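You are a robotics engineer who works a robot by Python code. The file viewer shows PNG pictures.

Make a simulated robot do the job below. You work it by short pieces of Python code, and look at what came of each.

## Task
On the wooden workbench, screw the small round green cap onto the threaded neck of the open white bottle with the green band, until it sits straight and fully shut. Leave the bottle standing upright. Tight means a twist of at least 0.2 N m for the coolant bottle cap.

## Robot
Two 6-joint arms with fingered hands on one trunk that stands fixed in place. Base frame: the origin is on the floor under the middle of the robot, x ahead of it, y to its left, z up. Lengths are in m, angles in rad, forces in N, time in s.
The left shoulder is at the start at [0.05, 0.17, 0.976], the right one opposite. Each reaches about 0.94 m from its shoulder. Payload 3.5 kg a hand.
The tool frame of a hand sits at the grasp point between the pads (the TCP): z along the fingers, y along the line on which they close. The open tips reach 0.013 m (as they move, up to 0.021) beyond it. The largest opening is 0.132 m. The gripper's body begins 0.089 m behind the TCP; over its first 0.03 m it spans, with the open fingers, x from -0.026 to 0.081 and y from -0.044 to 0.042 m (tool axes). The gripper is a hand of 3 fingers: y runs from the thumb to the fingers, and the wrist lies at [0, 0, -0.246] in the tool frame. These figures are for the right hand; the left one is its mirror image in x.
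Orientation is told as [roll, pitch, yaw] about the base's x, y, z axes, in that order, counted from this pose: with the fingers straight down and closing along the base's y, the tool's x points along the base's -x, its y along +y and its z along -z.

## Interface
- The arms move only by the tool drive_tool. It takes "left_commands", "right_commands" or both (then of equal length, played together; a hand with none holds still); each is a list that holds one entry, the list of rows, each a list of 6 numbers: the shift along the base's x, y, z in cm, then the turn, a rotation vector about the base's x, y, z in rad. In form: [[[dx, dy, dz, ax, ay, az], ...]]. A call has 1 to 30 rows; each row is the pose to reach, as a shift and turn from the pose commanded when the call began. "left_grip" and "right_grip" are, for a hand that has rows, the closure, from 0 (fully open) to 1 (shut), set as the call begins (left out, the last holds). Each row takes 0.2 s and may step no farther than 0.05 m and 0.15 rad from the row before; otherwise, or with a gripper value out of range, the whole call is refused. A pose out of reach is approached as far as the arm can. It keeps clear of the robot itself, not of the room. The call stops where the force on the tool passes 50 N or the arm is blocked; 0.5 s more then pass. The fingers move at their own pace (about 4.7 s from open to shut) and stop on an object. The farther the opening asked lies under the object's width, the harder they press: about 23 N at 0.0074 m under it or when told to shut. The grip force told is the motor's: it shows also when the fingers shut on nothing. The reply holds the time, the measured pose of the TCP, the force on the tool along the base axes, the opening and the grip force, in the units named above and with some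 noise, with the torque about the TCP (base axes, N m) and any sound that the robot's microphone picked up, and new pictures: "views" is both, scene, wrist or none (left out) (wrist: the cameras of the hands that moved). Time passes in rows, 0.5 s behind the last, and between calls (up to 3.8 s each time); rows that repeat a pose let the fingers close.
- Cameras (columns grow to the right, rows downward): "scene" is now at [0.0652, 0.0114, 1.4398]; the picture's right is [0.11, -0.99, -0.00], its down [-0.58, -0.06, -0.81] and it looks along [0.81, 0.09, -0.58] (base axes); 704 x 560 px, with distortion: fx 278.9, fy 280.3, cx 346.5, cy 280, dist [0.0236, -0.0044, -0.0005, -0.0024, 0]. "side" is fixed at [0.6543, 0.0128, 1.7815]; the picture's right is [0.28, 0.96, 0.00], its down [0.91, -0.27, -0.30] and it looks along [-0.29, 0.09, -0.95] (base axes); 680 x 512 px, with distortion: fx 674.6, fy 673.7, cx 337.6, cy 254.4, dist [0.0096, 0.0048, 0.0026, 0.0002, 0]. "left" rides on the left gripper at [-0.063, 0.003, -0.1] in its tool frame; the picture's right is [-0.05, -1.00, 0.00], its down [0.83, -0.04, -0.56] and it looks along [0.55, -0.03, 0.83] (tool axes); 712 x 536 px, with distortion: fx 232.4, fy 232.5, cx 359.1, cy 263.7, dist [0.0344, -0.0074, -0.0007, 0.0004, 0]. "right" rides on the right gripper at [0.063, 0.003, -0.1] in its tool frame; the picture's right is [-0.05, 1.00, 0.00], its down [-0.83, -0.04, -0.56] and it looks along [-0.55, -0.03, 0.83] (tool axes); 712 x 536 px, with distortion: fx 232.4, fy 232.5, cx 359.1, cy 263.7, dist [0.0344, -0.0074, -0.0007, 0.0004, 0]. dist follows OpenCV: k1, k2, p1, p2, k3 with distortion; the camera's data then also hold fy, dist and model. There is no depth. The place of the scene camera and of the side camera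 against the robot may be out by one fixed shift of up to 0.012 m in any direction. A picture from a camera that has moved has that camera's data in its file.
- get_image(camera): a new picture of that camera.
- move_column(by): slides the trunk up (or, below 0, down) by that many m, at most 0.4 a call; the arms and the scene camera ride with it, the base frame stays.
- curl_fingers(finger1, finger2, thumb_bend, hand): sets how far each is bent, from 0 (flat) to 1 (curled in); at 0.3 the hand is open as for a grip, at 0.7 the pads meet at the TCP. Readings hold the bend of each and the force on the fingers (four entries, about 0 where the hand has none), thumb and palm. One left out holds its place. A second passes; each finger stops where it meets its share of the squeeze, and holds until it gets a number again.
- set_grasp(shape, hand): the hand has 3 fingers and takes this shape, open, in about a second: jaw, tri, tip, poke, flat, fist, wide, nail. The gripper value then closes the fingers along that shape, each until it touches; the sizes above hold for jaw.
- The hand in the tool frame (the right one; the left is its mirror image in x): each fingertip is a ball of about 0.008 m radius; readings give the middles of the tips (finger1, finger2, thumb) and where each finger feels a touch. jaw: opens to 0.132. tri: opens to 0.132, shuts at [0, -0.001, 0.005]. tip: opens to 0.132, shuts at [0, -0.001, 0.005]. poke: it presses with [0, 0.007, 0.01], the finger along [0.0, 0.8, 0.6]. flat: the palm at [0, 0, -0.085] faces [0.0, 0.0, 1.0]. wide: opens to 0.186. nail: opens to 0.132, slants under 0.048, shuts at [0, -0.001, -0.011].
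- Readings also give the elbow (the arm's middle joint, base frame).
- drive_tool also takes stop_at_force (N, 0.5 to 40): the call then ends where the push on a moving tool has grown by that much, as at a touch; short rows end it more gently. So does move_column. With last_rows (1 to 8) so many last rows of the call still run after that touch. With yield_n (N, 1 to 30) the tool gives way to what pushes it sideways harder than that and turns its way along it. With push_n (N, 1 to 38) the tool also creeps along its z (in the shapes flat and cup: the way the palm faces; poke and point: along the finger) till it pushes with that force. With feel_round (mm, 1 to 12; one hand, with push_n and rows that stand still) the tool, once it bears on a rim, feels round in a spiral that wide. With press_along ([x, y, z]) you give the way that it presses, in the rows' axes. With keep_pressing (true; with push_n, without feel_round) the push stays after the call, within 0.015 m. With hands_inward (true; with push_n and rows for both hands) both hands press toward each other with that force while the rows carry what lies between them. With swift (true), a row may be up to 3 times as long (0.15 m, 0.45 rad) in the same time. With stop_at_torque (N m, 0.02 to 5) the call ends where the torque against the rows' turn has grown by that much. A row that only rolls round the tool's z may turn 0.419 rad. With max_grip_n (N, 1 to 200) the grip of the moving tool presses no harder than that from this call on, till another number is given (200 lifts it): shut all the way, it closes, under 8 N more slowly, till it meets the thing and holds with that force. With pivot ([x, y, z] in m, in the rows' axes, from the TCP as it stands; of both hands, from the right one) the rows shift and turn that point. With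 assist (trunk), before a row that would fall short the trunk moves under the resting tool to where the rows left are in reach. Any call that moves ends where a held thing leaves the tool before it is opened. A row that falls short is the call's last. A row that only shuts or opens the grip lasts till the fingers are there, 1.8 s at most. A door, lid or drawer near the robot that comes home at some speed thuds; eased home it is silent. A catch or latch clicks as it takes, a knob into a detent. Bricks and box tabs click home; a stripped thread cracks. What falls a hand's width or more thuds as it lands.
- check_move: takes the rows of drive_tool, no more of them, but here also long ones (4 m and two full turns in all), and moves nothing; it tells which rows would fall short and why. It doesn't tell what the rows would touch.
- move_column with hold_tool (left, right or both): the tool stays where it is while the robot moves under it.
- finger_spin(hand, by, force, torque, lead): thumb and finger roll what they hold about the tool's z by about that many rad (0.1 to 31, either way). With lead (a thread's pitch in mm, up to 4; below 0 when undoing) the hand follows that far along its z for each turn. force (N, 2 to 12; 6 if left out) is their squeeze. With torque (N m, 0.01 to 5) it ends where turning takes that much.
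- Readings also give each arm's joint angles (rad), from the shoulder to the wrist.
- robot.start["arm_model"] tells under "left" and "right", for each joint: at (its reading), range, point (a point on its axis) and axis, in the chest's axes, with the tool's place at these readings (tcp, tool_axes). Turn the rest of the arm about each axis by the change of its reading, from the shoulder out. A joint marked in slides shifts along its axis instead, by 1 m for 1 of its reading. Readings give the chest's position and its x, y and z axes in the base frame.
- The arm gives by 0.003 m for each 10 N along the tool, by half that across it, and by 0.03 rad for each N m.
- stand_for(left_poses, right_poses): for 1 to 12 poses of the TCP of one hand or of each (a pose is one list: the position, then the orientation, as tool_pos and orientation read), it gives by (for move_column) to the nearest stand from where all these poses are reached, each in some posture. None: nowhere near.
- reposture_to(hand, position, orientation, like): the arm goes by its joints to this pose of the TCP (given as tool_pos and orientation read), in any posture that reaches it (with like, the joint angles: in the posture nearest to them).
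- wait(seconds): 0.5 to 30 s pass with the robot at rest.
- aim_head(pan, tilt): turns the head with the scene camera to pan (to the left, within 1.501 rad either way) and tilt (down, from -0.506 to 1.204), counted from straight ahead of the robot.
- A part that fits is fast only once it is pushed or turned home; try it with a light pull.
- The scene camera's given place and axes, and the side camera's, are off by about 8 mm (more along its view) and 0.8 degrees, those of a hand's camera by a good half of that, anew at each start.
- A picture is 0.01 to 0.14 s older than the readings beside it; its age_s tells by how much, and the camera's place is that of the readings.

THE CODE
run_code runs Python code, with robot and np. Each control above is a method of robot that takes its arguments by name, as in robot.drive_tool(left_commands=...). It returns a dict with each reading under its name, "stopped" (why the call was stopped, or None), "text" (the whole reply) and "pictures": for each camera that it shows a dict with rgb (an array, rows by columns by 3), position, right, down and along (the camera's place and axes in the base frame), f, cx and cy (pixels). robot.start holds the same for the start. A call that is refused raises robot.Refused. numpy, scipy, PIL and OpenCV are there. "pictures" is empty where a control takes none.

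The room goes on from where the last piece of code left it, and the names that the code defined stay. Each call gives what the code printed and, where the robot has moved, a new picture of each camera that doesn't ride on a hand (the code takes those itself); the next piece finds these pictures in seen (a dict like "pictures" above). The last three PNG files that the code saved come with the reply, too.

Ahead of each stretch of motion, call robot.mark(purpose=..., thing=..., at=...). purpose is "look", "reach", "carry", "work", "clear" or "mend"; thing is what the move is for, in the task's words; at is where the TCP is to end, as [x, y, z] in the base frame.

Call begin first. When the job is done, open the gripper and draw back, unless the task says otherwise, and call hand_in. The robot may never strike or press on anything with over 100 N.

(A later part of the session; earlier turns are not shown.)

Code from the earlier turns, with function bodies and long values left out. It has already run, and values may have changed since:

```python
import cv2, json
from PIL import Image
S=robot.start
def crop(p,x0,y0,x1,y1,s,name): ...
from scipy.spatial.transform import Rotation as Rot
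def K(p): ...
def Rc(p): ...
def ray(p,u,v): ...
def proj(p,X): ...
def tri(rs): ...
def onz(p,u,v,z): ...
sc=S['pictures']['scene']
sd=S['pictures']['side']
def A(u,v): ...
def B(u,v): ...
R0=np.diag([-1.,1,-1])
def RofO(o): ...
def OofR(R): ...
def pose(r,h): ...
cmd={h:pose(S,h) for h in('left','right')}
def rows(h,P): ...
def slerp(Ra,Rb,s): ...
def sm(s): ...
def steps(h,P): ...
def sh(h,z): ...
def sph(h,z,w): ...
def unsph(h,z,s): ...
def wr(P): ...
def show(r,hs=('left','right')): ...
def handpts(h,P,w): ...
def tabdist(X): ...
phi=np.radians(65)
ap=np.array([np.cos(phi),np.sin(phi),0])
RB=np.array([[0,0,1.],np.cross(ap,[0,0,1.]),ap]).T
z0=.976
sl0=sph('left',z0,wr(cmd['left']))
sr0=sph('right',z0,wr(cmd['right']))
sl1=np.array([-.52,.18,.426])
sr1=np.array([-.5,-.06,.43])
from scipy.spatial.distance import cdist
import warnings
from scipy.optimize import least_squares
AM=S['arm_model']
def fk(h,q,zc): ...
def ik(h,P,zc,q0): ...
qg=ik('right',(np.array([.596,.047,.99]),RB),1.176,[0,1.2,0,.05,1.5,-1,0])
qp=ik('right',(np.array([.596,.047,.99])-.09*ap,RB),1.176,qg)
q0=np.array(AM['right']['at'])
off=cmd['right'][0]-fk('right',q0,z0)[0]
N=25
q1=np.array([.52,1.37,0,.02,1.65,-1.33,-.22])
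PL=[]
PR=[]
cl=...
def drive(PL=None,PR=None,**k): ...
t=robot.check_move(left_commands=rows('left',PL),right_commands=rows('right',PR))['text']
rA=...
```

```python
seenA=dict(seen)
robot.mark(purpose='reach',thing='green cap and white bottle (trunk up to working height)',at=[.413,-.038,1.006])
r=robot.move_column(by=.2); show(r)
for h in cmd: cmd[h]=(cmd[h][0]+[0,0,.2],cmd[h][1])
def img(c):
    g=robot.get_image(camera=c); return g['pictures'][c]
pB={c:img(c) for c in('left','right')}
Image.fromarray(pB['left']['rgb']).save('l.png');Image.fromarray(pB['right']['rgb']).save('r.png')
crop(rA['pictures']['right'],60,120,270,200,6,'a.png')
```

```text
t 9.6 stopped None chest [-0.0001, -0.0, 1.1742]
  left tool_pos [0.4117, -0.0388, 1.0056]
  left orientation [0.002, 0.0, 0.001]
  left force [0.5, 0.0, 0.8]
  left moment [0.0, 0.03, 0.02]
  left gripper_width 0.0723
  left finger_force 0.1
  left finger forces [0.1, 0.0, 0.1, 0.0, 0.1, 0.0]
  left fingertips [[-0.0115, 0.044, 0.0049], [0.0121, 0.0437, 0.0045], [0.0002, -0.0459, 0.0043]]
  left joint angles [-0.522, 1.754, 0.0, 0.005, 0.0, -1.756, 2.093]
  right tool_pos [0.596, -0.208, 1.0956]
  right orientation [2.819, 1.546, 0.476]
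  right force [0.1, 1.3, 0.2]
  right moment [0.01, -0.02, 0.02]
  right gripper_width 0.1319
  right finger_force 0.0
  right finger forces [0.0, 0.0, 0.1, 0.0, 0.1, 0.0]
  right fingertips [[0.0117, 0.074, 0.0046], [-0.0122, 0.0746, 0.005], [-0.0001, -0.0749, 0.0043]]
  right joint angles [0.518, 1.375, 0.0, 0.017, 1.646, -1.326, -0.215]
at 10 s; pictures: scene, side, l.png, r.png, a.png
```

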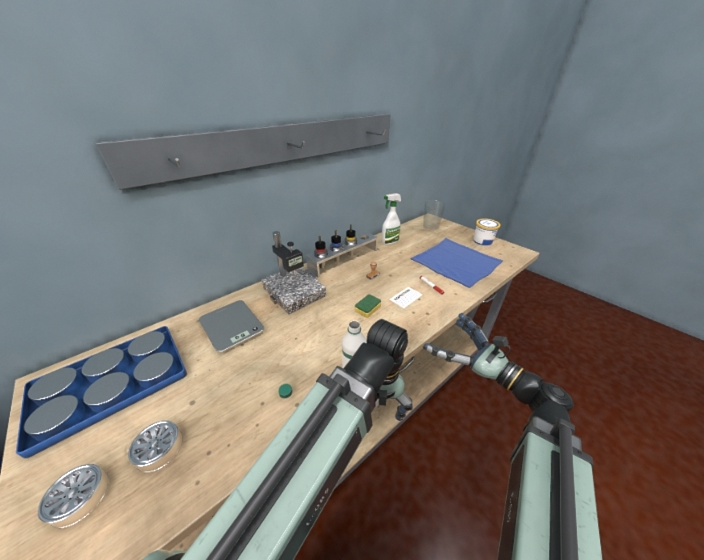

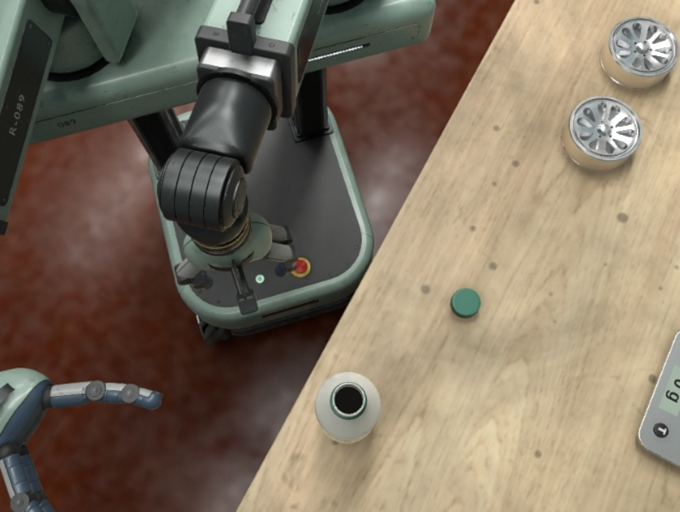

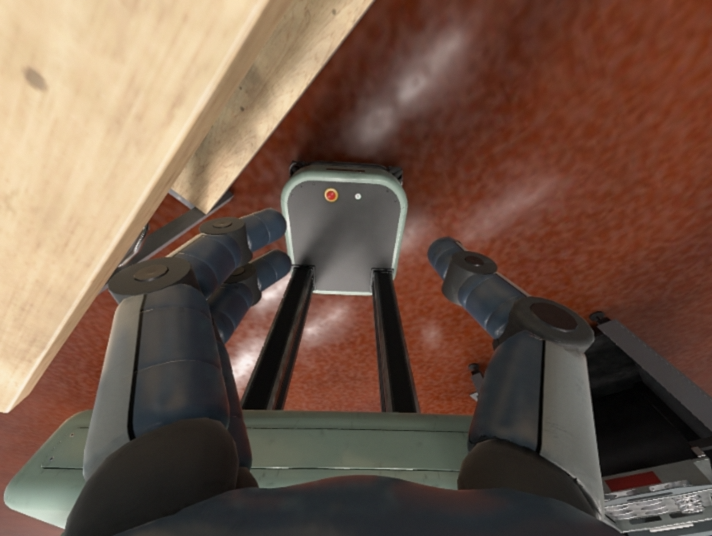

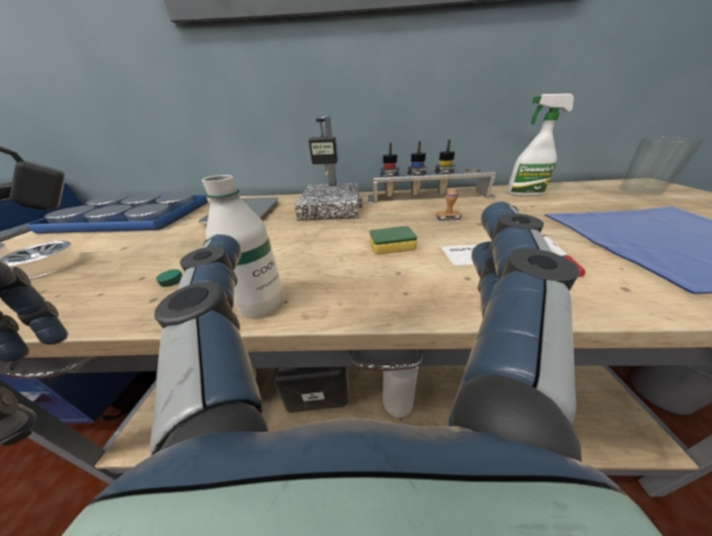

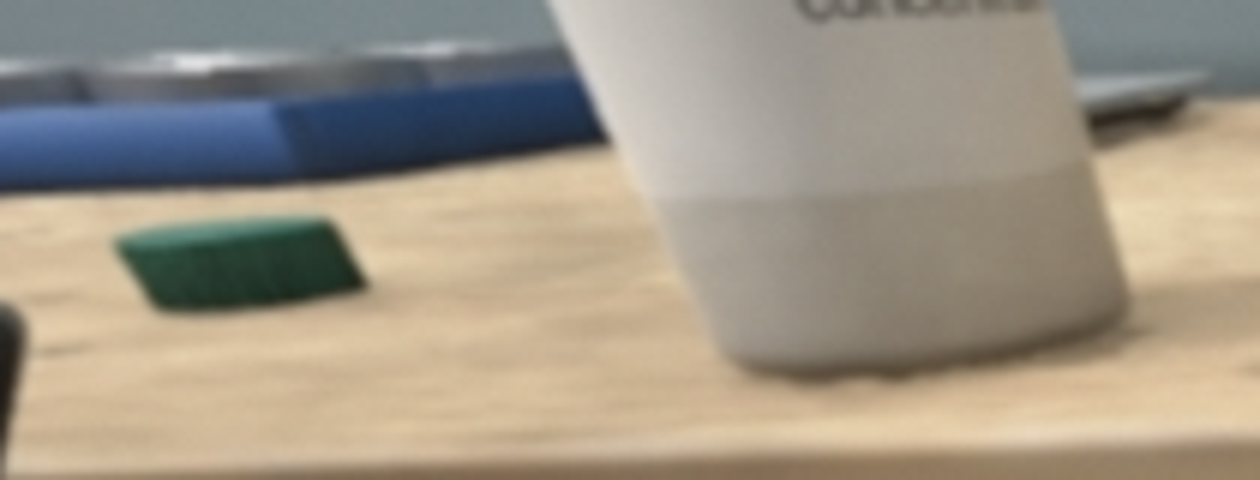

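```python
seenB=dict(seen)
def C(x0,y0,s): return lambda u,v:(x0+(u+.5)/s-.5,y0+(v+.5)/s-.5)
pa=rA['pictures']['right']; c=C(60,120,6)
print('cap top',tri([ray(pa,*c(222,231)),ray(sd,*B(831,157))]))
print('cap bot',tri([ray(pa,*c(263,297)),(np.array([.503,.232,0]),np.array([0,0,1.]))]))
print('cap top',tri([ray(pa,*c(222,231)),(np.array([.503,.232,0]),np.array([0,0,1.]))]))
print('bottle bot',tri([ray(pa,*c(932,343)),(np.array([.596,.047,0]),np.array([0,0,1.]))]))
print('spot',tri([ray(pB['left'],35,79),ray(sd,*B(626,96))]))
print('mouth',tri([ray(pB['right'],217,178.5),ray(sd,*B(244,650))]))
crop(pB['right'],140,160,310,330,6,'a.png')
# robot fingertips in the side picture
for rr,sn in((rA,seenA),(r,seenB)):
    p,R=pose(rr,'right'); print(proj(sn['side'],np.array(rr['right_fingertips'])@R.T+p))
crop(seenA['side'],150,380,230,440,8,'b.png');crop(seenB['side'],110,370,190,430,8,'c.png')
```

```text
cap top (array([0.5073, 0.2334, 0.9184]), [0.006362691940439314, 0.006362691940439186])
cap bot (array([0.5084, 0.2321, 0.9031]), [0.005388417160918051, 0.005388417160917963])
cap top (array([0.5083, 0.2321, 0.9174]), [0.005300514274831086, 0.005300514274831373])
bottle bot (array([0.5999, 0.0461, 0.9017]), [0.003962875249157922, 0.003962875249157815])
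spot (array([0.4715, 0.1894, 0.9007]), [0.0054124773766748065, 0.005412477376674828])
mouth (array([0.5995, 0.0403, 1.1   ]), [0.00493270927182979, 0.0049327092718295905])
[[120.5764 534.9607]
 [126.8242 534.1584]
 [188.8514 421.852 ]]
[[ 53.9643 555.4041]
 [ 64.4335 553.6164]
 [146.7855 408.3305]]
at 10 s; pictures: a.png, b.png, c.png
```

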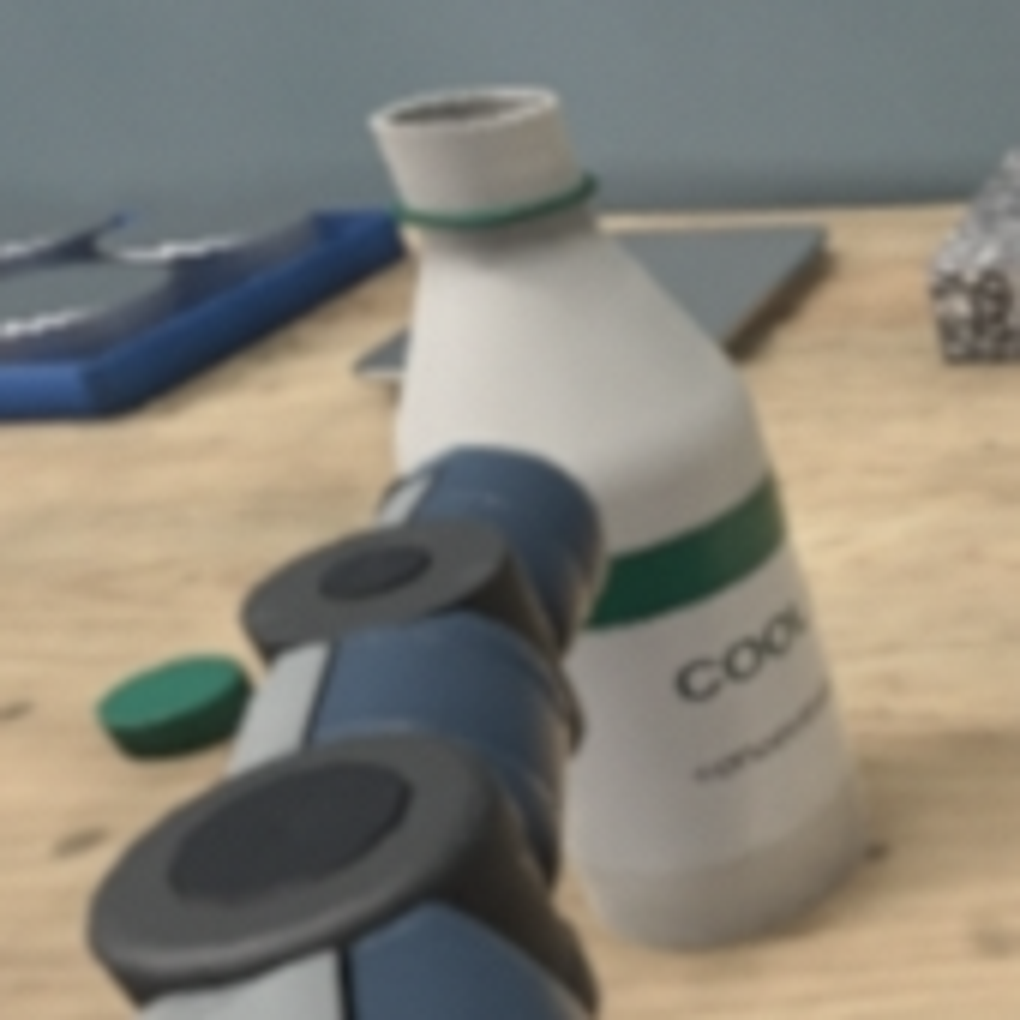

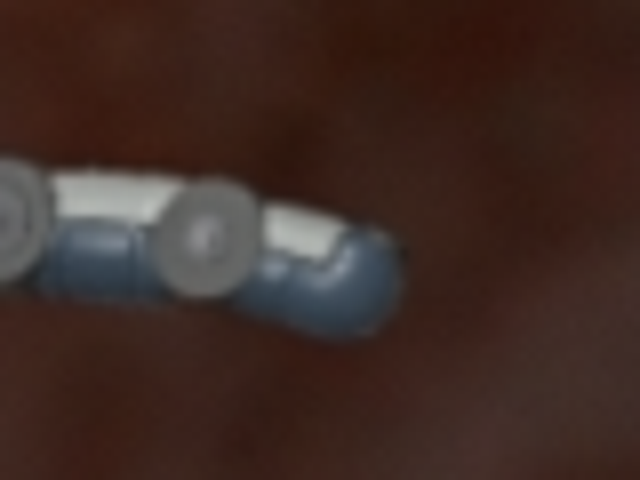

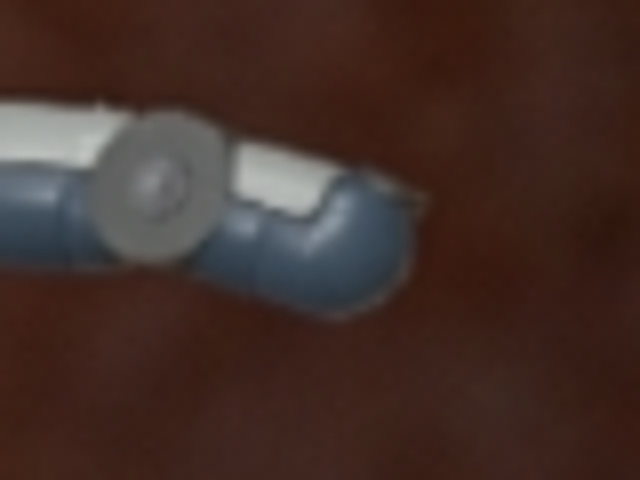

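```python
CAMS=['scene','side','left','right']; cal={c:np.zeros(6) for c in CAMS}
def fix(cn,p,e=None):
    e=cal[cn] if e is None else e
    R=Rc(p); q=dict(p); q['position']=np.array(p['position'])+R.T@e[:3]
    R2=Rot.from_rotvec(e[3:]).as_matrix()@R; q['right'],q['down'],q['along']=R2; return q
def tipw(rr,h,i): p,R=pose(rr,h); return R@np.array(rr[h+'_fingertips'][i])+p
rB=r
obs=[('scene',sc,'cap',A(171,714),.5),('side',sd,'cap',B(831,157),.5),('scene',sc,'mouth',A(738,153),.5),('side',sd,'mouth',B(244,650),.5),
('scene',sc,'spot',A(266,826),.5),('side',sd,'spot',B(626,96),.5),('right',pa,'cap',c(222,231),.8),('left',pB['left'],'spot',(35,79),1.2),
('right',pB['right'],'mouth',C(140,160,6)(464,110),.7),('right',pB['right'],'cap',C(140,160,6)(172,692),.7),('right',pB['right'],'spot',C(140,160,6)(78,841),1),
('side',seenA['side'],tipw(rA,'right',2),C(150,380,8)(345,282),1),('side',seenB['side'],tipw(rB,'right',2),C(110,370,8)(338,246),1),
('scene',seenB['scene'],'cap',(285,389.7),.8),('scene',seenB['scene'],'mouth',(354.5,325),.8),('scene',seenB['scene'],tipw(rB,'right',2),(427,347),1.2),
('right',pB['right'],tipw(rB,'right',2),(221,253),2)]
def ba():
    names=sorted({o[2] for o in obs if isinstance(o[2],str)})
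    X0=[tri([ray(o[1],*o[3]) for o in obs if isinstance(o[2],str) and o[2]==n])[0] for n in names]
    def f(x):
        E=x[:24].reshape(4,6); X=x[24:].reshape(-1,3); out=[]
        for cn,p,n,uv,s in obs:
            P=X[names.index(n)] if isinstance(n,str) else n
            out+=list((proj(fix(cn,p,E[CAMS.index(cn)]),P)[0]-uv)/s)
        sg=np.array([[.007,.007,.01,.009,.009,.009]]*2+[[.0025,.0025,.004,.005,.005,.005]]*2)
        return np.r_[out,(E/sg).ravel()]
    s=least_squares(f,np.r_[np.zeros(24),np.ravel(X0)],x_scale=.01)
    cov=np.sqrt(np.diag(np.linalg.inv(s.jac.T@s.jac)))
    for i,cn in enumerate(CAMS): cal[cn]=s.x[6*i:6*i+6]; print(cn,cal[cn])
    W={n:s.x[24+3*i:27+3*i] for i,n in enumerate(names)}
    for i,n in enumerate(names): print(n,W[n],cov[24+3*i:27+3*i])
    print('res',np.round(s.fun[:2*len(obs)],1)); return W
W=ba()
```

```text
scene [ 0.0105  0.0043 -0.0019  0.002  -0.0071 -0.0124]
side [-0.0027  0.0036  0.0003  0.0077  0.0009 -0.0067]
left [-0.     -0.0001 -0.0002 -0.0001  0.0001 -0.0001]
right [ 0.0014  0.0015 -0.0028  0.0048  0.0042 -0.0003]
cap [0.5108 0.2259 0.9173] [0.0016 0.0025 0.0022]
mouth [0.6018 0.0351 1.0997] [0.0011 0.0016 0.0016]
spot [0.4769 0.1831 0.9042] [0.0015 0.0023 0.0024]
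res [-0.5 -0.2 -0.4  0.3  0.5  0.5  0.1 -0.2  0.6 -0.1  0.4 -0.   0.4 -0.3
 -0.  -0.   0.3 -0.3 -0.6  0.5 -0.3  0.5  0.2 -0.3 -0.4  0.2 -0.7 -0.2
 -0.4 -0.3  0.7  0.3  0.2  0.2]
at 10 s; pictures: none, as the robot has not moved
```

```python
z1=1.175; N=18; YAW=1.05
def Rz(a): return Rot.from_rotvec([0,0,a]).as_matrix()
gl=(np.array([*W['cap'][:2],.955]),Rz(YAW)@R0)
a0=sph('left',z1,wr(cmd['left'])); a1=sph('left',z1,wr(gl))
G=np.array([*W['mouth'][:2],.985]); gr=(G-.075*ap,RB)
b0=cmd['right'][0]; b1=G-.19*ap+[0,0,.005]
PL=[];PR=[]
for i in range(1,N+1):
    s=i/N; e=sm(s)
    w=unsph('left',z1,a0+(a1-a0)*[sm(s/.92),e**2,e**3]); PL.append((w+[0,0,-.246],Rz(YAW*sm(s/.8))@R0))
    e=sm((s-.1)/.9); PR.append(((1-e)**2*b0+2*e*(1-e)*b1+e*e*gr[0],slerp(cmd['right'][1],RB,sm(s/.65))))
for a,b in zip(PL,PR):
    x=handpts('left',a,.075);y=handpts('right',b,.132); lo=x[x[:,2]<1.13]
    print(a[0],b[0],round(tabdist(x),3),round(tabdist(y),3),round(cdist(x,y).min(),3),round(np.linalg.norm(lo[:,:2]-G[:2],axis=1).min(),3),round(np.linalg.norm(y[:,:2]-G[:2],axis=1).min(),3),round(sph('right',z1,wr(b))[2],3))
print(steps('left',PL),steps('right',PR))
t=robot.check_move(left_commands=rows('left',PL),right_commands=rows('right',PR))['text']; print(t)
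def savew(r):
    for k,n in(('left','l.png'),('right','r.png')):
        if k in r['pictures']: Image.fromarray(r['pictures'][k]['rgb']).save(n)
if t.startswith('every'):
    robot.mark(purpose='reach',thing='green cap (left hand) and white bottle (right hand)',at=[float(v) for v in gl[0]])
    rC=drive(PL,PR,right_grip=.15,views='wrist'); show(rC); savew(rC)
```

```text
[ 0.4151 -0.0358  1.0063] [ 0.596  -0.2077  1.0957] 0.092 0.177 0.09 0.111 0.177 0.441
[ 0.419  -0.0288  1.0062] [ 0.596  -0.2076  1.0956] 0.088 0.176 0.097 0.105 0.179 0.446
[ 0.4248 -0.0178  1.006 ] [ 0.5937 -0.2054  1.0924] 0.082 0.172 0.107 0.097 0.179 0.45
[ 0.4319 -0.0033  1.0054] [ 0.5888 -0.2005  1.0853] 0.075 0.165 0.104 0.092 0.179 0.453
[0.4398 0.0143 1.0044] [ 0.5821 -0.193   1.0753] 0.07 0.154 0.106 0.076 0.178 0.456
[0.4479 0.0343 1.0028] [ 0.5746 -0.1832  1.0633] 0.067 0.141 0.113 0.066 0.176 0.457
[0.456  0.0562 1.0005] [ 0.5671 -0.1714  1.0503] 0.065 0.127 0.115 0.072 0.174 0.459
[0.4637 0.0793 0.9975] [ 0.5604 -0.1579  1.0373] 0.061 0.111 0.12 0.085 0.17 0.46
[0.4708 0.103  0.9937] [ 0.5553 -0.143   1.0251] 0.058 0.096 0.129 0.086 0.165 0.461
[0.4774 0.1266 0.9893] [ 0.552  -0.1271  1.0142] 0.053 0.081 0.141 0.098 0.158 0.461
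[0.4835 0.1494 0.9842] [ 0.5509 -0.1107  1.005 ] 0.048 0.067 0.152 0.109 0.15 0.461
[0.4891 0.1708 0.9788] [ 0.5518 -0.0943  0.9978] 0.043 0.056 0.161 0.116 0.14 0.46
[0.4942 0.1898 0.9732] [ 0.5544 -0.0785  0.9925] 0.037 0.049 0.167 0.126 0.13 0.459
[0.4989 0.2058 0.9678] [ 0.5581 -0.064   0.9889] 0.032 0.045 0.17 0.137 0.12 0.46
[0.5031 0.2176 0.9628] [ 0.5623 -0.0514  0.9867] 0.027 0.043 0.169 0.146 0.112 0.462
[0.5068 0.2244 0.9587] [ 0.5662 -0.0416  0.9856] 0.023 0.042 0.166 0.15 0.106 0.463
[0.5097 0.2258 0.956 ] [ 0.569  -0.0352  0.9851] 0.02 0.041 0.161 0.15 0.102 0.465
[0.5108 0.2259 0.955 ] [ 0.5701 -0.0329  0.985 ] 0.019 0.041 0.159 0.15 0.1 0.465
(np.float64(0.025030212432376523), 0.10900929140946489) (np.float64(0.019963433294303914), 0.0429042266865344)
every row is in reach
left fingertips at the last pose, as now bent (base frame): [[0.477, 0.258, 0.951], [0.465, 0.237, 0.951], [0.549, 0.203, 0.952]]
right fingertips at the last pose, as now bent (base frame): [[0.639, -0.06, 0.997], [0.639, -0.06, 0.973], [0.503, 0.002, 0.985]]
t 13.6 stopped None chest [0.0, 0.0005, 1.1742]
  left tool_pos [0.5091, 0.2255, 0.9557]
  left orientation [0.0, 0.006, 1.05]
  left force [0.7, 0.8, 0.5]
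  left moment [0.01, 0.0, 0.0]
  left gripper_width 0.0723
  left finger_force 0.1
  left finger forces [0.0, 0.1, 0.1, 0.0, 0.0, 0.0]
  left fingertips [[-0.0115, 0.044, 0.0049], [0.0121, 0.0437, 0.0045], [0.0002, -0.0459, 0.0043]]
  left joint angles [0.122, 1.63, 0.0, 0.045, 0.003, -1.635, 2.498]
  right tool_pos [0.5688, -0.0328, 0.9852]
  right orientation [2.948, 1.568, 0.943]
  right force [0.4, 0.0, -0.9]
  right moment [0.0, 0.02, -0.03]
  right gripper_width 0.1117
  right finger_force 0.0
  right finger forces [0.0, 0.0, 0.0, 0.1, 0.0, 0.1]
  right fingertips [[0.0118, 0.0638, 0.005], [-0.0122, 0.0644, 0.0046], [-0.0002, -0.0653, 0.0032]]
  right joint angles [0.206, 1.152, 0.0, 0.045, 1.669, -1.363, -0.431]
at 14 s; pictures: scene, side, l.png, r.png
```

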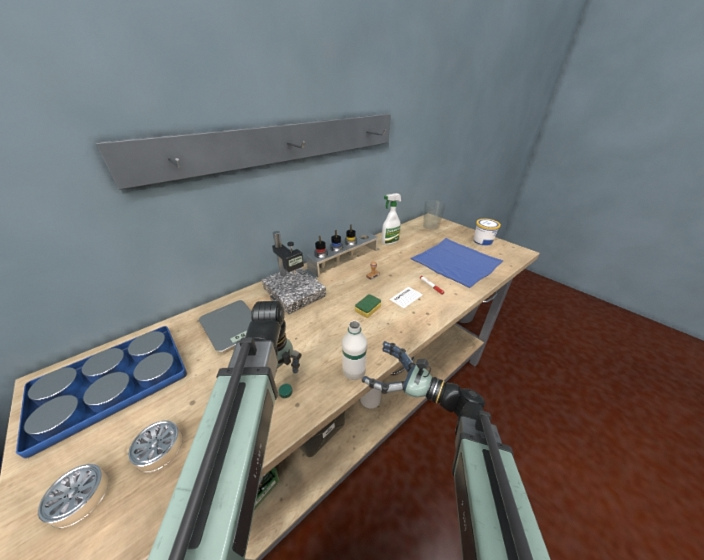

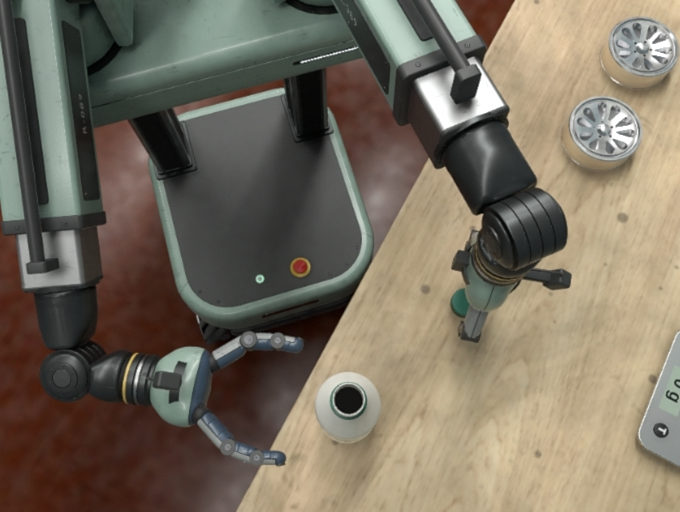

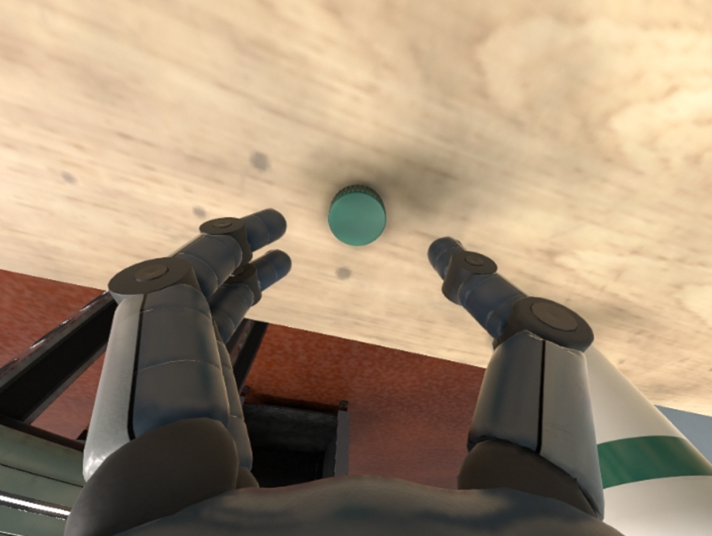

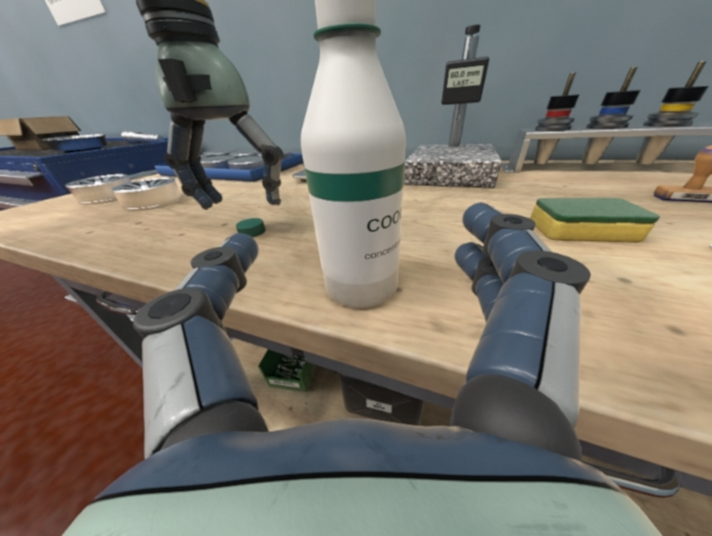

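```python
seenC=dict(seen); pC=rC['pictures']
crop(pC['left'],240,140,480,300,5,'a.png'); crop(pC['right'],170,150,310,280,7,'b.png'); crop(seenC['side'],240,290,500,480,5,'c.png')
for i in range(3):
    print('L tip in L',proj(fix('left',pC['left']),tipw(rC,'left',i)),'L tip in R',proj(fix('right',pC['right']),tipw(rC,'left',i)),'R tip in side',proj(fix('side',seenC['side']),tipw(rC,'right',i)),'R in R',proj(fix('right',pC['right']),tipw(rC,'right',i)))
print(proj(fix('left',pC['left']),[W['cap'],W['spot']]),proj(fix('right',pC['right']),[W['cap'],[*W['mouth'][:2],1.08],[*W['mouth'][:2],1.0]]))
```

```text
L tip in L [[268.7338 228.3969]] L tip in R [[214.2284 198.7897]] R tip in side [[276.7927 455.6382]] R in R [[483.3238 223.0979]]
L tip in L [[276.1718 268.0796]] L tip in R [[203.5075 204.1788]] R tip in side [[278.2784 456.3765]] R in R [[474.0243 263.8128]]
L tip in L [[442.8599 257.105 ]] L tip in R [[272.2425 199.9974]] R tip in side [[294.4305 342.6756]] R in R [[233.8426 257.5392]]
[[359.1083 224.0165]
 [345.9117 277.5173]] [[249.1303 223.5321]
 [349.2728  34.437 ]
 [357.7409 185.1165]]
at 14 s; pictures: a.png, b.png, c.png
```

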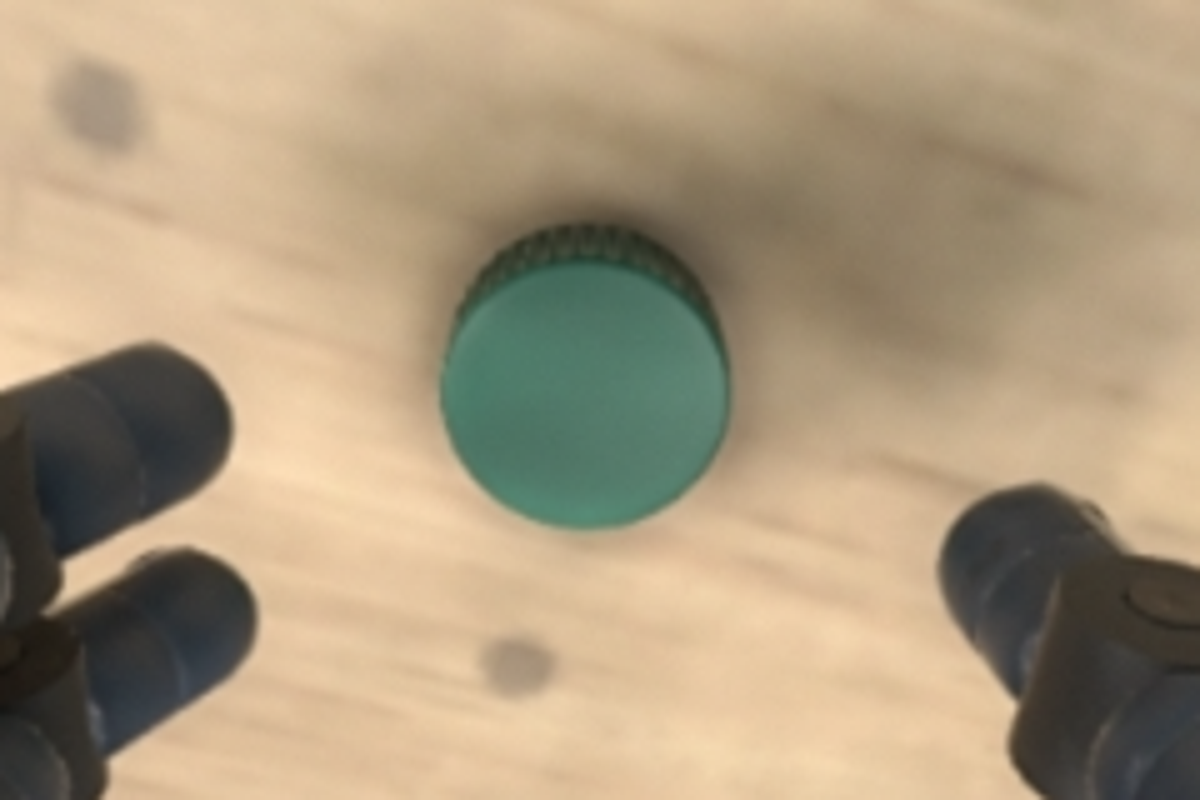

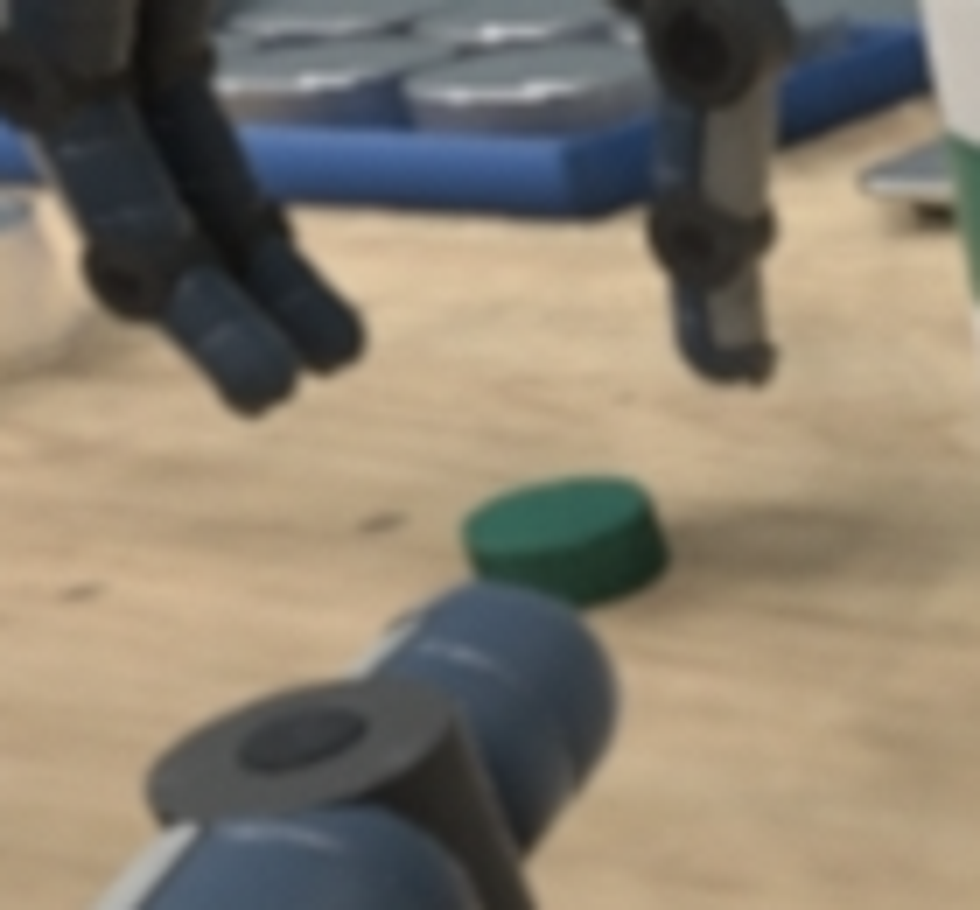

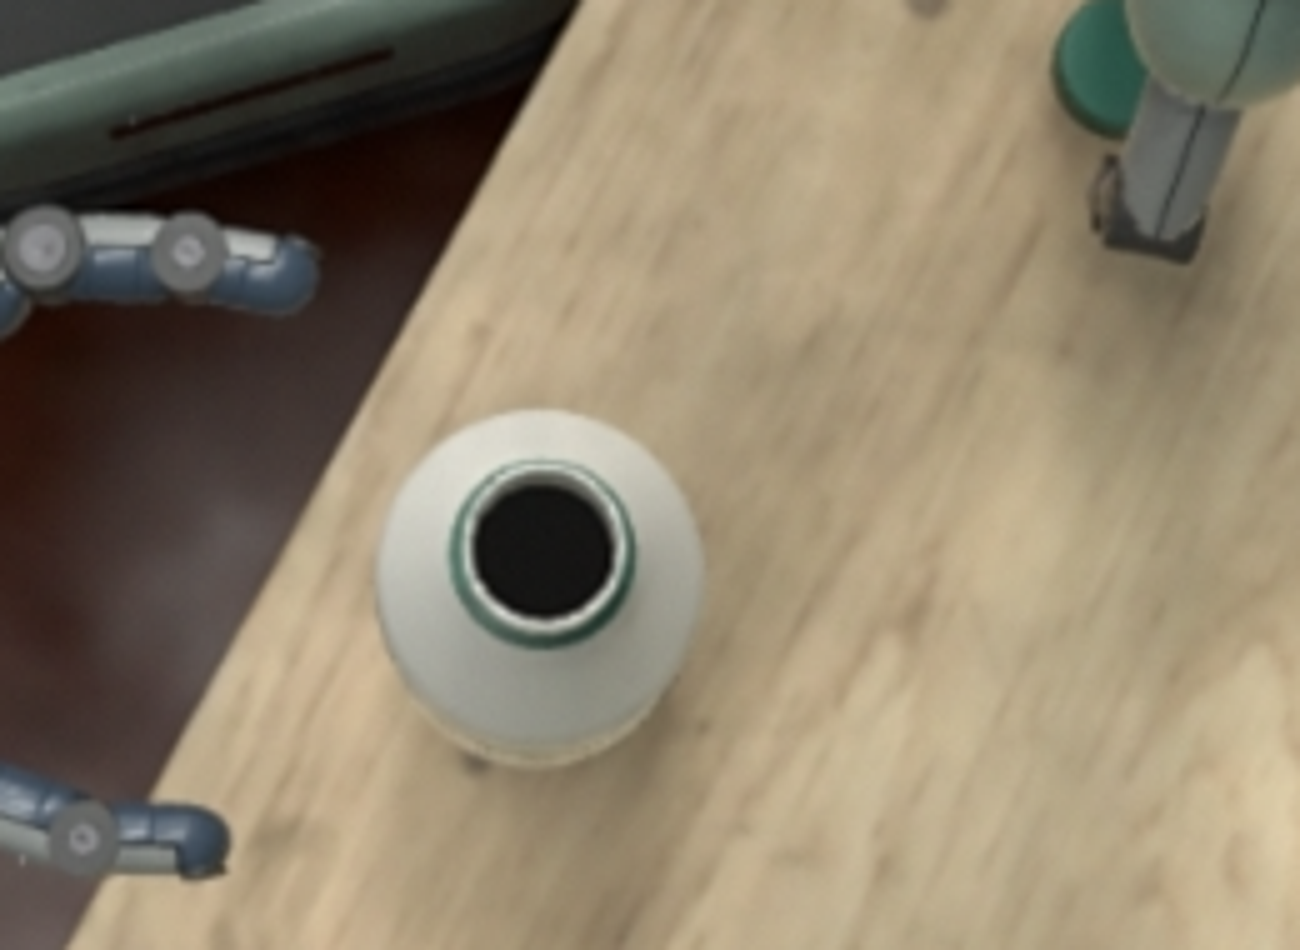

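```python
ca=C(240,140,5); cb=C(170,150,7); cc=C(240,290,5)
def circ(X):
    X=np.array(X); M=np.c_[2*X[:,:2],np.ones(len(X))]; s=np.linalg.lstsq(M,(X[:,:2]**2).sum(1),rcond=None)[0]
    return np.array([s[0],s[1],X[0,2]]),np.sqrt(s[2]+s[0]**2+s[1]**2)
pl=fix('left',pC['left'])
ce,ra=circ([onz(pl,*ca(*u),.917) for u in[(442,395),(731,395),(586,530),(586,259)]]); print(ce,ra)
obs+=[('left',pC['left'],'cap',tuple(proj(pl,ce)[0]),.7),('left',pC['left'],'spot',ca(517,666),.7),
('left',pC['left'],tipw(rC,'left',0),ca(152,423),1),('left',pC['left'],tipw(rC,'left',1),ca(187,620),1),('left',pC['left'],tipw(rC,'left',2),ca(1026,568),1.2),
('right',pC['right'],'cap',cb(556,514),.7),('right',pC['right'],tipw(rC,'left',0),cb(322,335),1),('right',pC['right'],tipw(rC,'left',1),cb(253,372),1),('right',pC['right'],tipw(rC,'left',2),cb(722,342),1),
('side',seenC['side'],tipw(rC,'right',2),cc(281,277),1),('side',seenC['side'],tipw(rC,'right',0),cc(192,839),1),
('right',pC['right'],tipw(rC,'right',2),cb(490,703),1.5)]
obs=[o for o in obs if o[3]!=(221,253)]
W=ba()
pr=fix('right',pC['right'])
for a,b,z in[((314,35),(381,33),1.08),((306,172),(406,165),1.01),((322,277),(400,273),.925)]:
    d=ray(pr,*a)[1]; e=ray(pr,*b)[1]; m=d[:2]/np.linalg.norm(d[:2])+e[:2]/np.linalg.norm(e[:2]); m/=np.linalg.norm(m); o=pr['position'][:2]
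    print(o+m*((W['mouth'][:2]-o)@m))
pl=fix('left',pC['left']); front=W['cap']+.0187*np.array([np.cos(YAW),np.sin(YAW),0])
print([tri([ray(pl,*ca(586,v)),(front,np.array([0,0,1.]))]) for v in(259,223)])
```

```text
[0.5106 0.2286 0.917 ] 0.018470662368307224
scene [ 0.0103  0.0062 -0.0039  0.0021 -0.0061 -0.0116]
side [-0.0039  0.0014 -0.0007  0.0081  0.0003 -0.0034]
left [-0.0013  0.0016  0.0005  0.0038 -0.0032 -0.0016]
right [-0.0003  0.005  -0.0054  0.0038  0.002  -0.0034]
cap [0.5085 0.2264 0.9163] [0.0005 0.0006 0.0008]
mouth [0.5998 0.0354 1.0984] [0.0007 0.0009 0.0009]
spot [0.4743 0.1844 0.9023] [0.0005 0.0007 0.0009]
res [-0.4 -0.3 -0.7  0.7  0.7  0.8  0.2 -0.5  0.1  0.3  1.2 -0.2  0.5 -0.1
  0.5 -0.3  0.8 -0.6 -0.7  0.2 -0.3  0.4  0.4  0.5  0.2  1.3 -0.6 -0.4
 -0.3 -0.3  0.7 -0.5 -0.4 -0.1  0.3  0.6 -0.4 -0.4  0.1  0.6  0.1 -0.3
 -0.2 -0.2  0.1 -0.  -0.6 -0.   0.7 -0.1 -1.  -1.  -1.1 -0.6 -0.5  1.2]
[0.5997 0.0354]
[0.5998 0.0354]
[0.5987 0.0359]
[(array([0.5174, 0.2428, 0.9166]), [0.00038230029499102485, 0.0003823002949910566]), (array([0.5174, 0.2428, 0.9013]), [0.00042512128008561224, 0.00042512128008570564])]
at 14 s; pictures: none, as the robot has not moved
```

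```python
def line(h,p,n,R=None,ease=True):
    p0,Ra=cmd[h]; R=Ra if R is None else R
    return [(p0+(np.array(p)-p0)*(sm(i/n) if ease else i/n),slerp(Ra,R,sm(i/n) if ease else i/n)) for i in range(1,n+1)]
def hold(h,n): return [cmd[h]]*n
tl=np.array([*W['cap'][:2],.9165]); tr=np.array([*W['mouth'][:2],.985])-.002*ap
el=cmd['left'][0]-pose(rC,'left')[0]; er=cmd['right'][0]-pose(rC,'right')[0]
robot.mark(purpose='reach',thing='green cap (left hand) and white bottle (right hand)',at=[float(v) for v in tl])
r=drive(line('left',tl+.7*el,9),line('right',tr+.7*er,9),left_grip=.6,right_grip=.3,views='wrist'); show(r); rD=r
ok=r['stopped'] is None and np.linalg.norm(pose(r,'left')[0]-tl)<.002 and np.linalg.norm(pose(r,'right')[0]-tr)<.002 and abs(r['left_force'][2])<4
print(tl,tr,ok)
if ok:
    r=drive(hold('left',7),hold('right',7),left_grip=1,right_grip=1,max_grip_n=15,views='wrist'); show(r); print(r['text']); rE=r
savew(r)
```

```text
t 15.7 stopped None chest [-0.0003, 0.0011, 1.1729]
  left tool_pos [0.5081, 0.2256, 0.9168]
  left orientation [0.0, 0.006, 1.047]
  left force [0.4, 0.4, 0.2]
  left moment [-0.01, 0.0, -0.01]
  left gripper_width 0.0529
  left finger_force 0.0
  left finger forces [0.0, 0.1, 0.1, 0.0, 0.0, 0.1]
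  left fingertips [[-0.0123, 0.0351, 0.0061], [0.0122, 0.0348, 0.0058], [0.0002, -0.0352, 0.004]]
  left joint angles [0.124, 1.546, 0.0, 0.042, 0.003, -1.55, 2.496]
  right tool_pos [0.5992, 0.0326, 0.9856]
  right orientation [3.001, 1.568, 0.996]
  right force [0.4, 0.3, 0.3]
  right moment [-0.03, 0.02, -0.03]
  right gripper_width 0.0905
  right finger_force 0.0
  right finger forces [0.0, 0.0, 0.0, 0.1, 0.0, 0.0]
  right fingertips [[0.0118, 0.0539, 0.005], [-0.0124, 0.0546, 0.0054], [-0.0005, -0.0549, 0.0042]]
  right joint angles [0.045, 1.169, 0.0, 0.065, 1.733, -1.215, -0.433]
[0.5085 0.2264 0.9165] [0.599  0.0336 0.985 ] True
t 19.2 stopped None chest [-0.0003, 0.0012, 1.1729]
  left tool_pos [0.5081, 0.2256, 0.9167]
  left orientation [0.0, 0.006, 1.047]
  left force [-0.3, 0.9, -0.8]
  left moment [0.0, 0.02, 0.01]
  left gripper_width 0.0291
  left finger_force 15.1
  left finger forces [7.3, 6.7, 0.0, 0.0, 13.8, 0.1]
  left fingertips [[-0.0115, 0.0219, 0.005], [0.0126, 0.021, 0.0053], [0.0003, -0.025, 0.0037]]
  left joint angles [0.124, 1.546, 0.0, 0.042, 0.003, -1.55, 2.496]
  right tool_pos [0.5993, 0.033, 0.9857]
  right orientation [2.968, 1.567, 0.961]
  right force [-0.4, -0.2, -0.2]
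  right moment [-0.05, 0.0, 0.01]
  right gripper_width 0.0643
  right finger_force 14.7
  right finger forces [7.6, 7.3, 0.1, 0.1, 14.4, 0.0]
  right fingertips [[0.0121, 0.0378, 0.0041], [-0.012, 0.0384, 0.004], [0.0005, -0.0427, 0.0043]]
  right joint angles [0.044, 1.169, 0.0, 0.065, 1.735, -1.215, -0.433]
t: 19.2
left_tool_pos: [0.5081, 0.2256, 0.9167]
left_orientation: [0.0, 0.006, 1.047]
left_force: [-0.3, 0.9, -0.8]
left_mean force: [0.13, -0.09, 0.12]
left_moment: [0.0, 0.02, 0.01]
left_gripper_width: 0.0291
left_finger_force: 15.1
left_shape: jaw
left_bend: [0.62, 0.62, 0.6]
left_finger forces: [7.3, 6.7, 0.0, 0.0, 13.8, 0.1]
left_fingertips: [[-0.0115, 0.0219, 0.005], [0.0126, 0.021, 0.0053], [0.0003, -0.025, 0.0037]]
left_touch: [[-0.0092, 0.0168, 0.0048], [0.0088, 0.0155, 0.0051], [-0.0001, -0.0181, 0.0037]]
left_joint angles: [0.124, 1.546, 0.0, 0.042, 0.003, -1.55, 2.496]
left_elbow: [0.4099, 0.2148, 1.1644]
right_tool_pos: [0.5993, 0.033, 0.9857]
right_orientation: [2.968, 1.567, 0.961]
right_force: [-0.4, -0.2, -0.2]
right_mean force: [0.46, 0.4, 0.11]
right_moment: [-0.05, 0.0, 0.01]
right_gripper_width: 0.0643
right_finger_force: 14.7
right_shape: jaw
right_bend: [0.52, 0.52, 0.5]
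right_finger forces: [7.6, 7.3, 0.1, 0.1, 14.4, 0.0]
right_fingertips: [[0.0121, 0.0378, 0.0041], [-0.012, 0.0384, 0.004], [0.0005, -0.0427, 0.0043]]
right_touch: [[0.0114, 0.0327, 0.0056], [-0.0125, 0.033, 0.005], [0.0002, -0.0371, 0.0024]]
right_joint angles: [0.044, 1.169, 0.0, 0.065, 1.735, -1.215, -0.433]
right_elbow: [0.4035, -0.1867, 1.0243]
left joints allow a turn about the tool's z of: [5.411, -0.524]
right joints allow a turn about the tool's z of: [3.316, -2.443]
trunk travel left (down, up): [-0.661, 0.049]
chest position: [-0.0003, 0.0012, 1.1729]
chest axes: [[1.0, 0.0, -0.0001], [0.0, 1.0, -0.0001], [0.0001, 0.0001, 1.0]]
head pan, tilt: [0.11, 0.621]
at 19 s; pictures: scene, side, l.png, r.png
```

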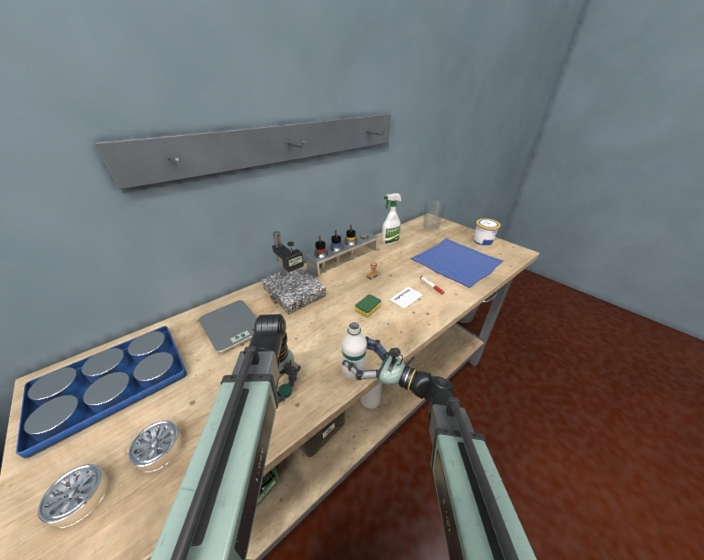

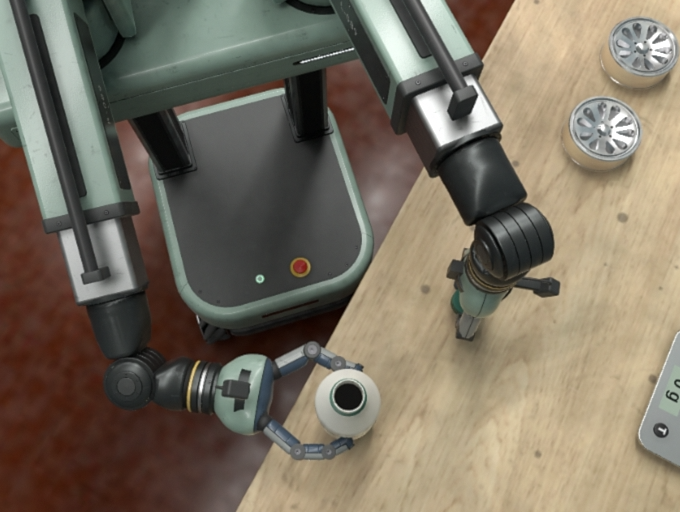

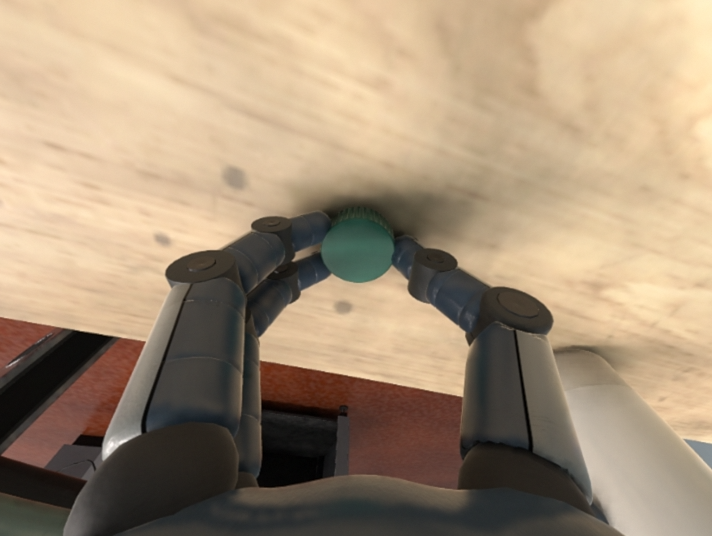

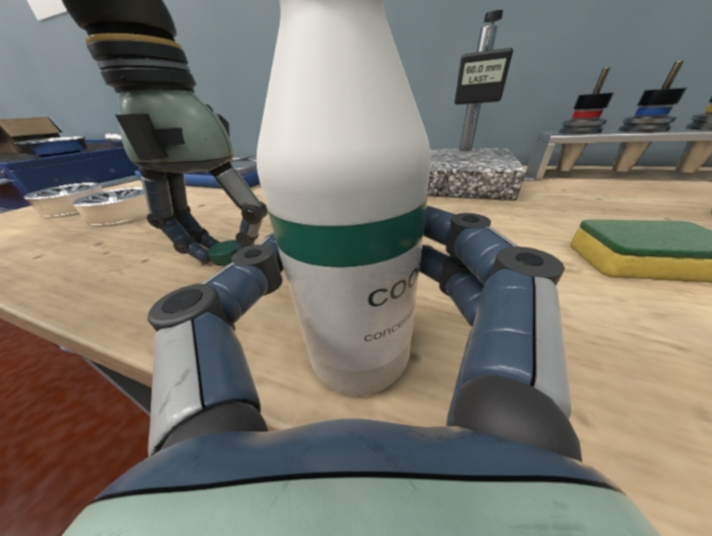

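```python
seenE=dict(seen); pE=rE['pictures']
from scipy.ndimage import map_coordinates, gaussian_filter
def darkc(p,u,v):
    g=p['rgb'].astype(float).mean(2); yy,xx=np.mgrid[:g.shape[0],:g.shape[1]]
    for _ in range(4):
        w=np.clip((110-g)/70,0,1)*(np.hypot(xx-u,yy-v)<15.5); u=(w*xx).sum()/w.sum(); v=(w*yy).sum()/w.sum()
    return np.array([u,v])
m0=darkc(seenC['side'],348,400); m1=darkc(seenE['side'],348,397); print(m0,darkc(sd,348,400),m1)
ps=fix('side',sd); dm=onz(ps,*m1,1.098)-onz(ps,*m0,1.098); M=W['mouth']+dm; print(dm,M)
pr=fix('right',pE['right'])
def overlay(p,circles,box,s,name):
    x0,y0,x1,y1=box; im=np.array(Image.fromarray(p['rgb']).crop(box).resize((int((x1-x0)*s),int((y1-y0)*s)),Image.BICUBIC))
    t=np.linspace(0,2*np.pi,60)
    for ce,ra,col in circles:
        for u,v in proj(p,np.array(ce)+ra*np.c_[np.cos(t),np.sin(t),0*t]): cv2.circle(im,(int(round((u-x0+.5)*s-.5)),int(round((v-y0+.5)*s-.5))),1,col,-1)
    Image.fromarray(im).save(name)
overlay(pr,[([*M[:2],z],.0355,(255,0,0)) for z in(.905,.93,.96,.99,1.02)],(230,0,460,410),3,'a.png')
overlay(fix('side',seenE['side']),[([*M[:2],z],.0355,(255,0,0)) for z in(.905,1.03)]+[(M,.016,(0,0,255))],(290,340,410,470),8,'b.png')
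p,R=pose(rE,'left'); T=np.array(rE['left_touch']); print('cap centre in tool (touch)',circ(T),circ(np.array(rE['left_fingertips'])))
capT=np.array([0,.0003,.0005]); 
overlay(fix('left',pE['left']),[(p+R@capT,.0185,(255,0,0)),(p+R@(capT+[0,0,.0145]),.0185,(0,0,255))],(290,180,430,310),7,'c.png')
p,R=pose(rE,'right'); print('mouth in right tool',R.T@(M-p))
```

```text
[348.1783 399.3513] [348.1793 399.3487] [347.9067 395.967 ]
[-0.0032  0.0007  0.    ] [0.5966 0.0361 1.0984]
cap centre in tool (touch) (array([-0.0014,  0.0002,  0.0048]), np.float64(0.01835284304217692)) (array([-0.0003, -0.0002,  0.005 ]), np.float64(0.024800152387508483))
mouth in right tool [ 0.1127 -0.0037  0.0021]
at 19 s; pictures: a.png, b.png, c.png
```

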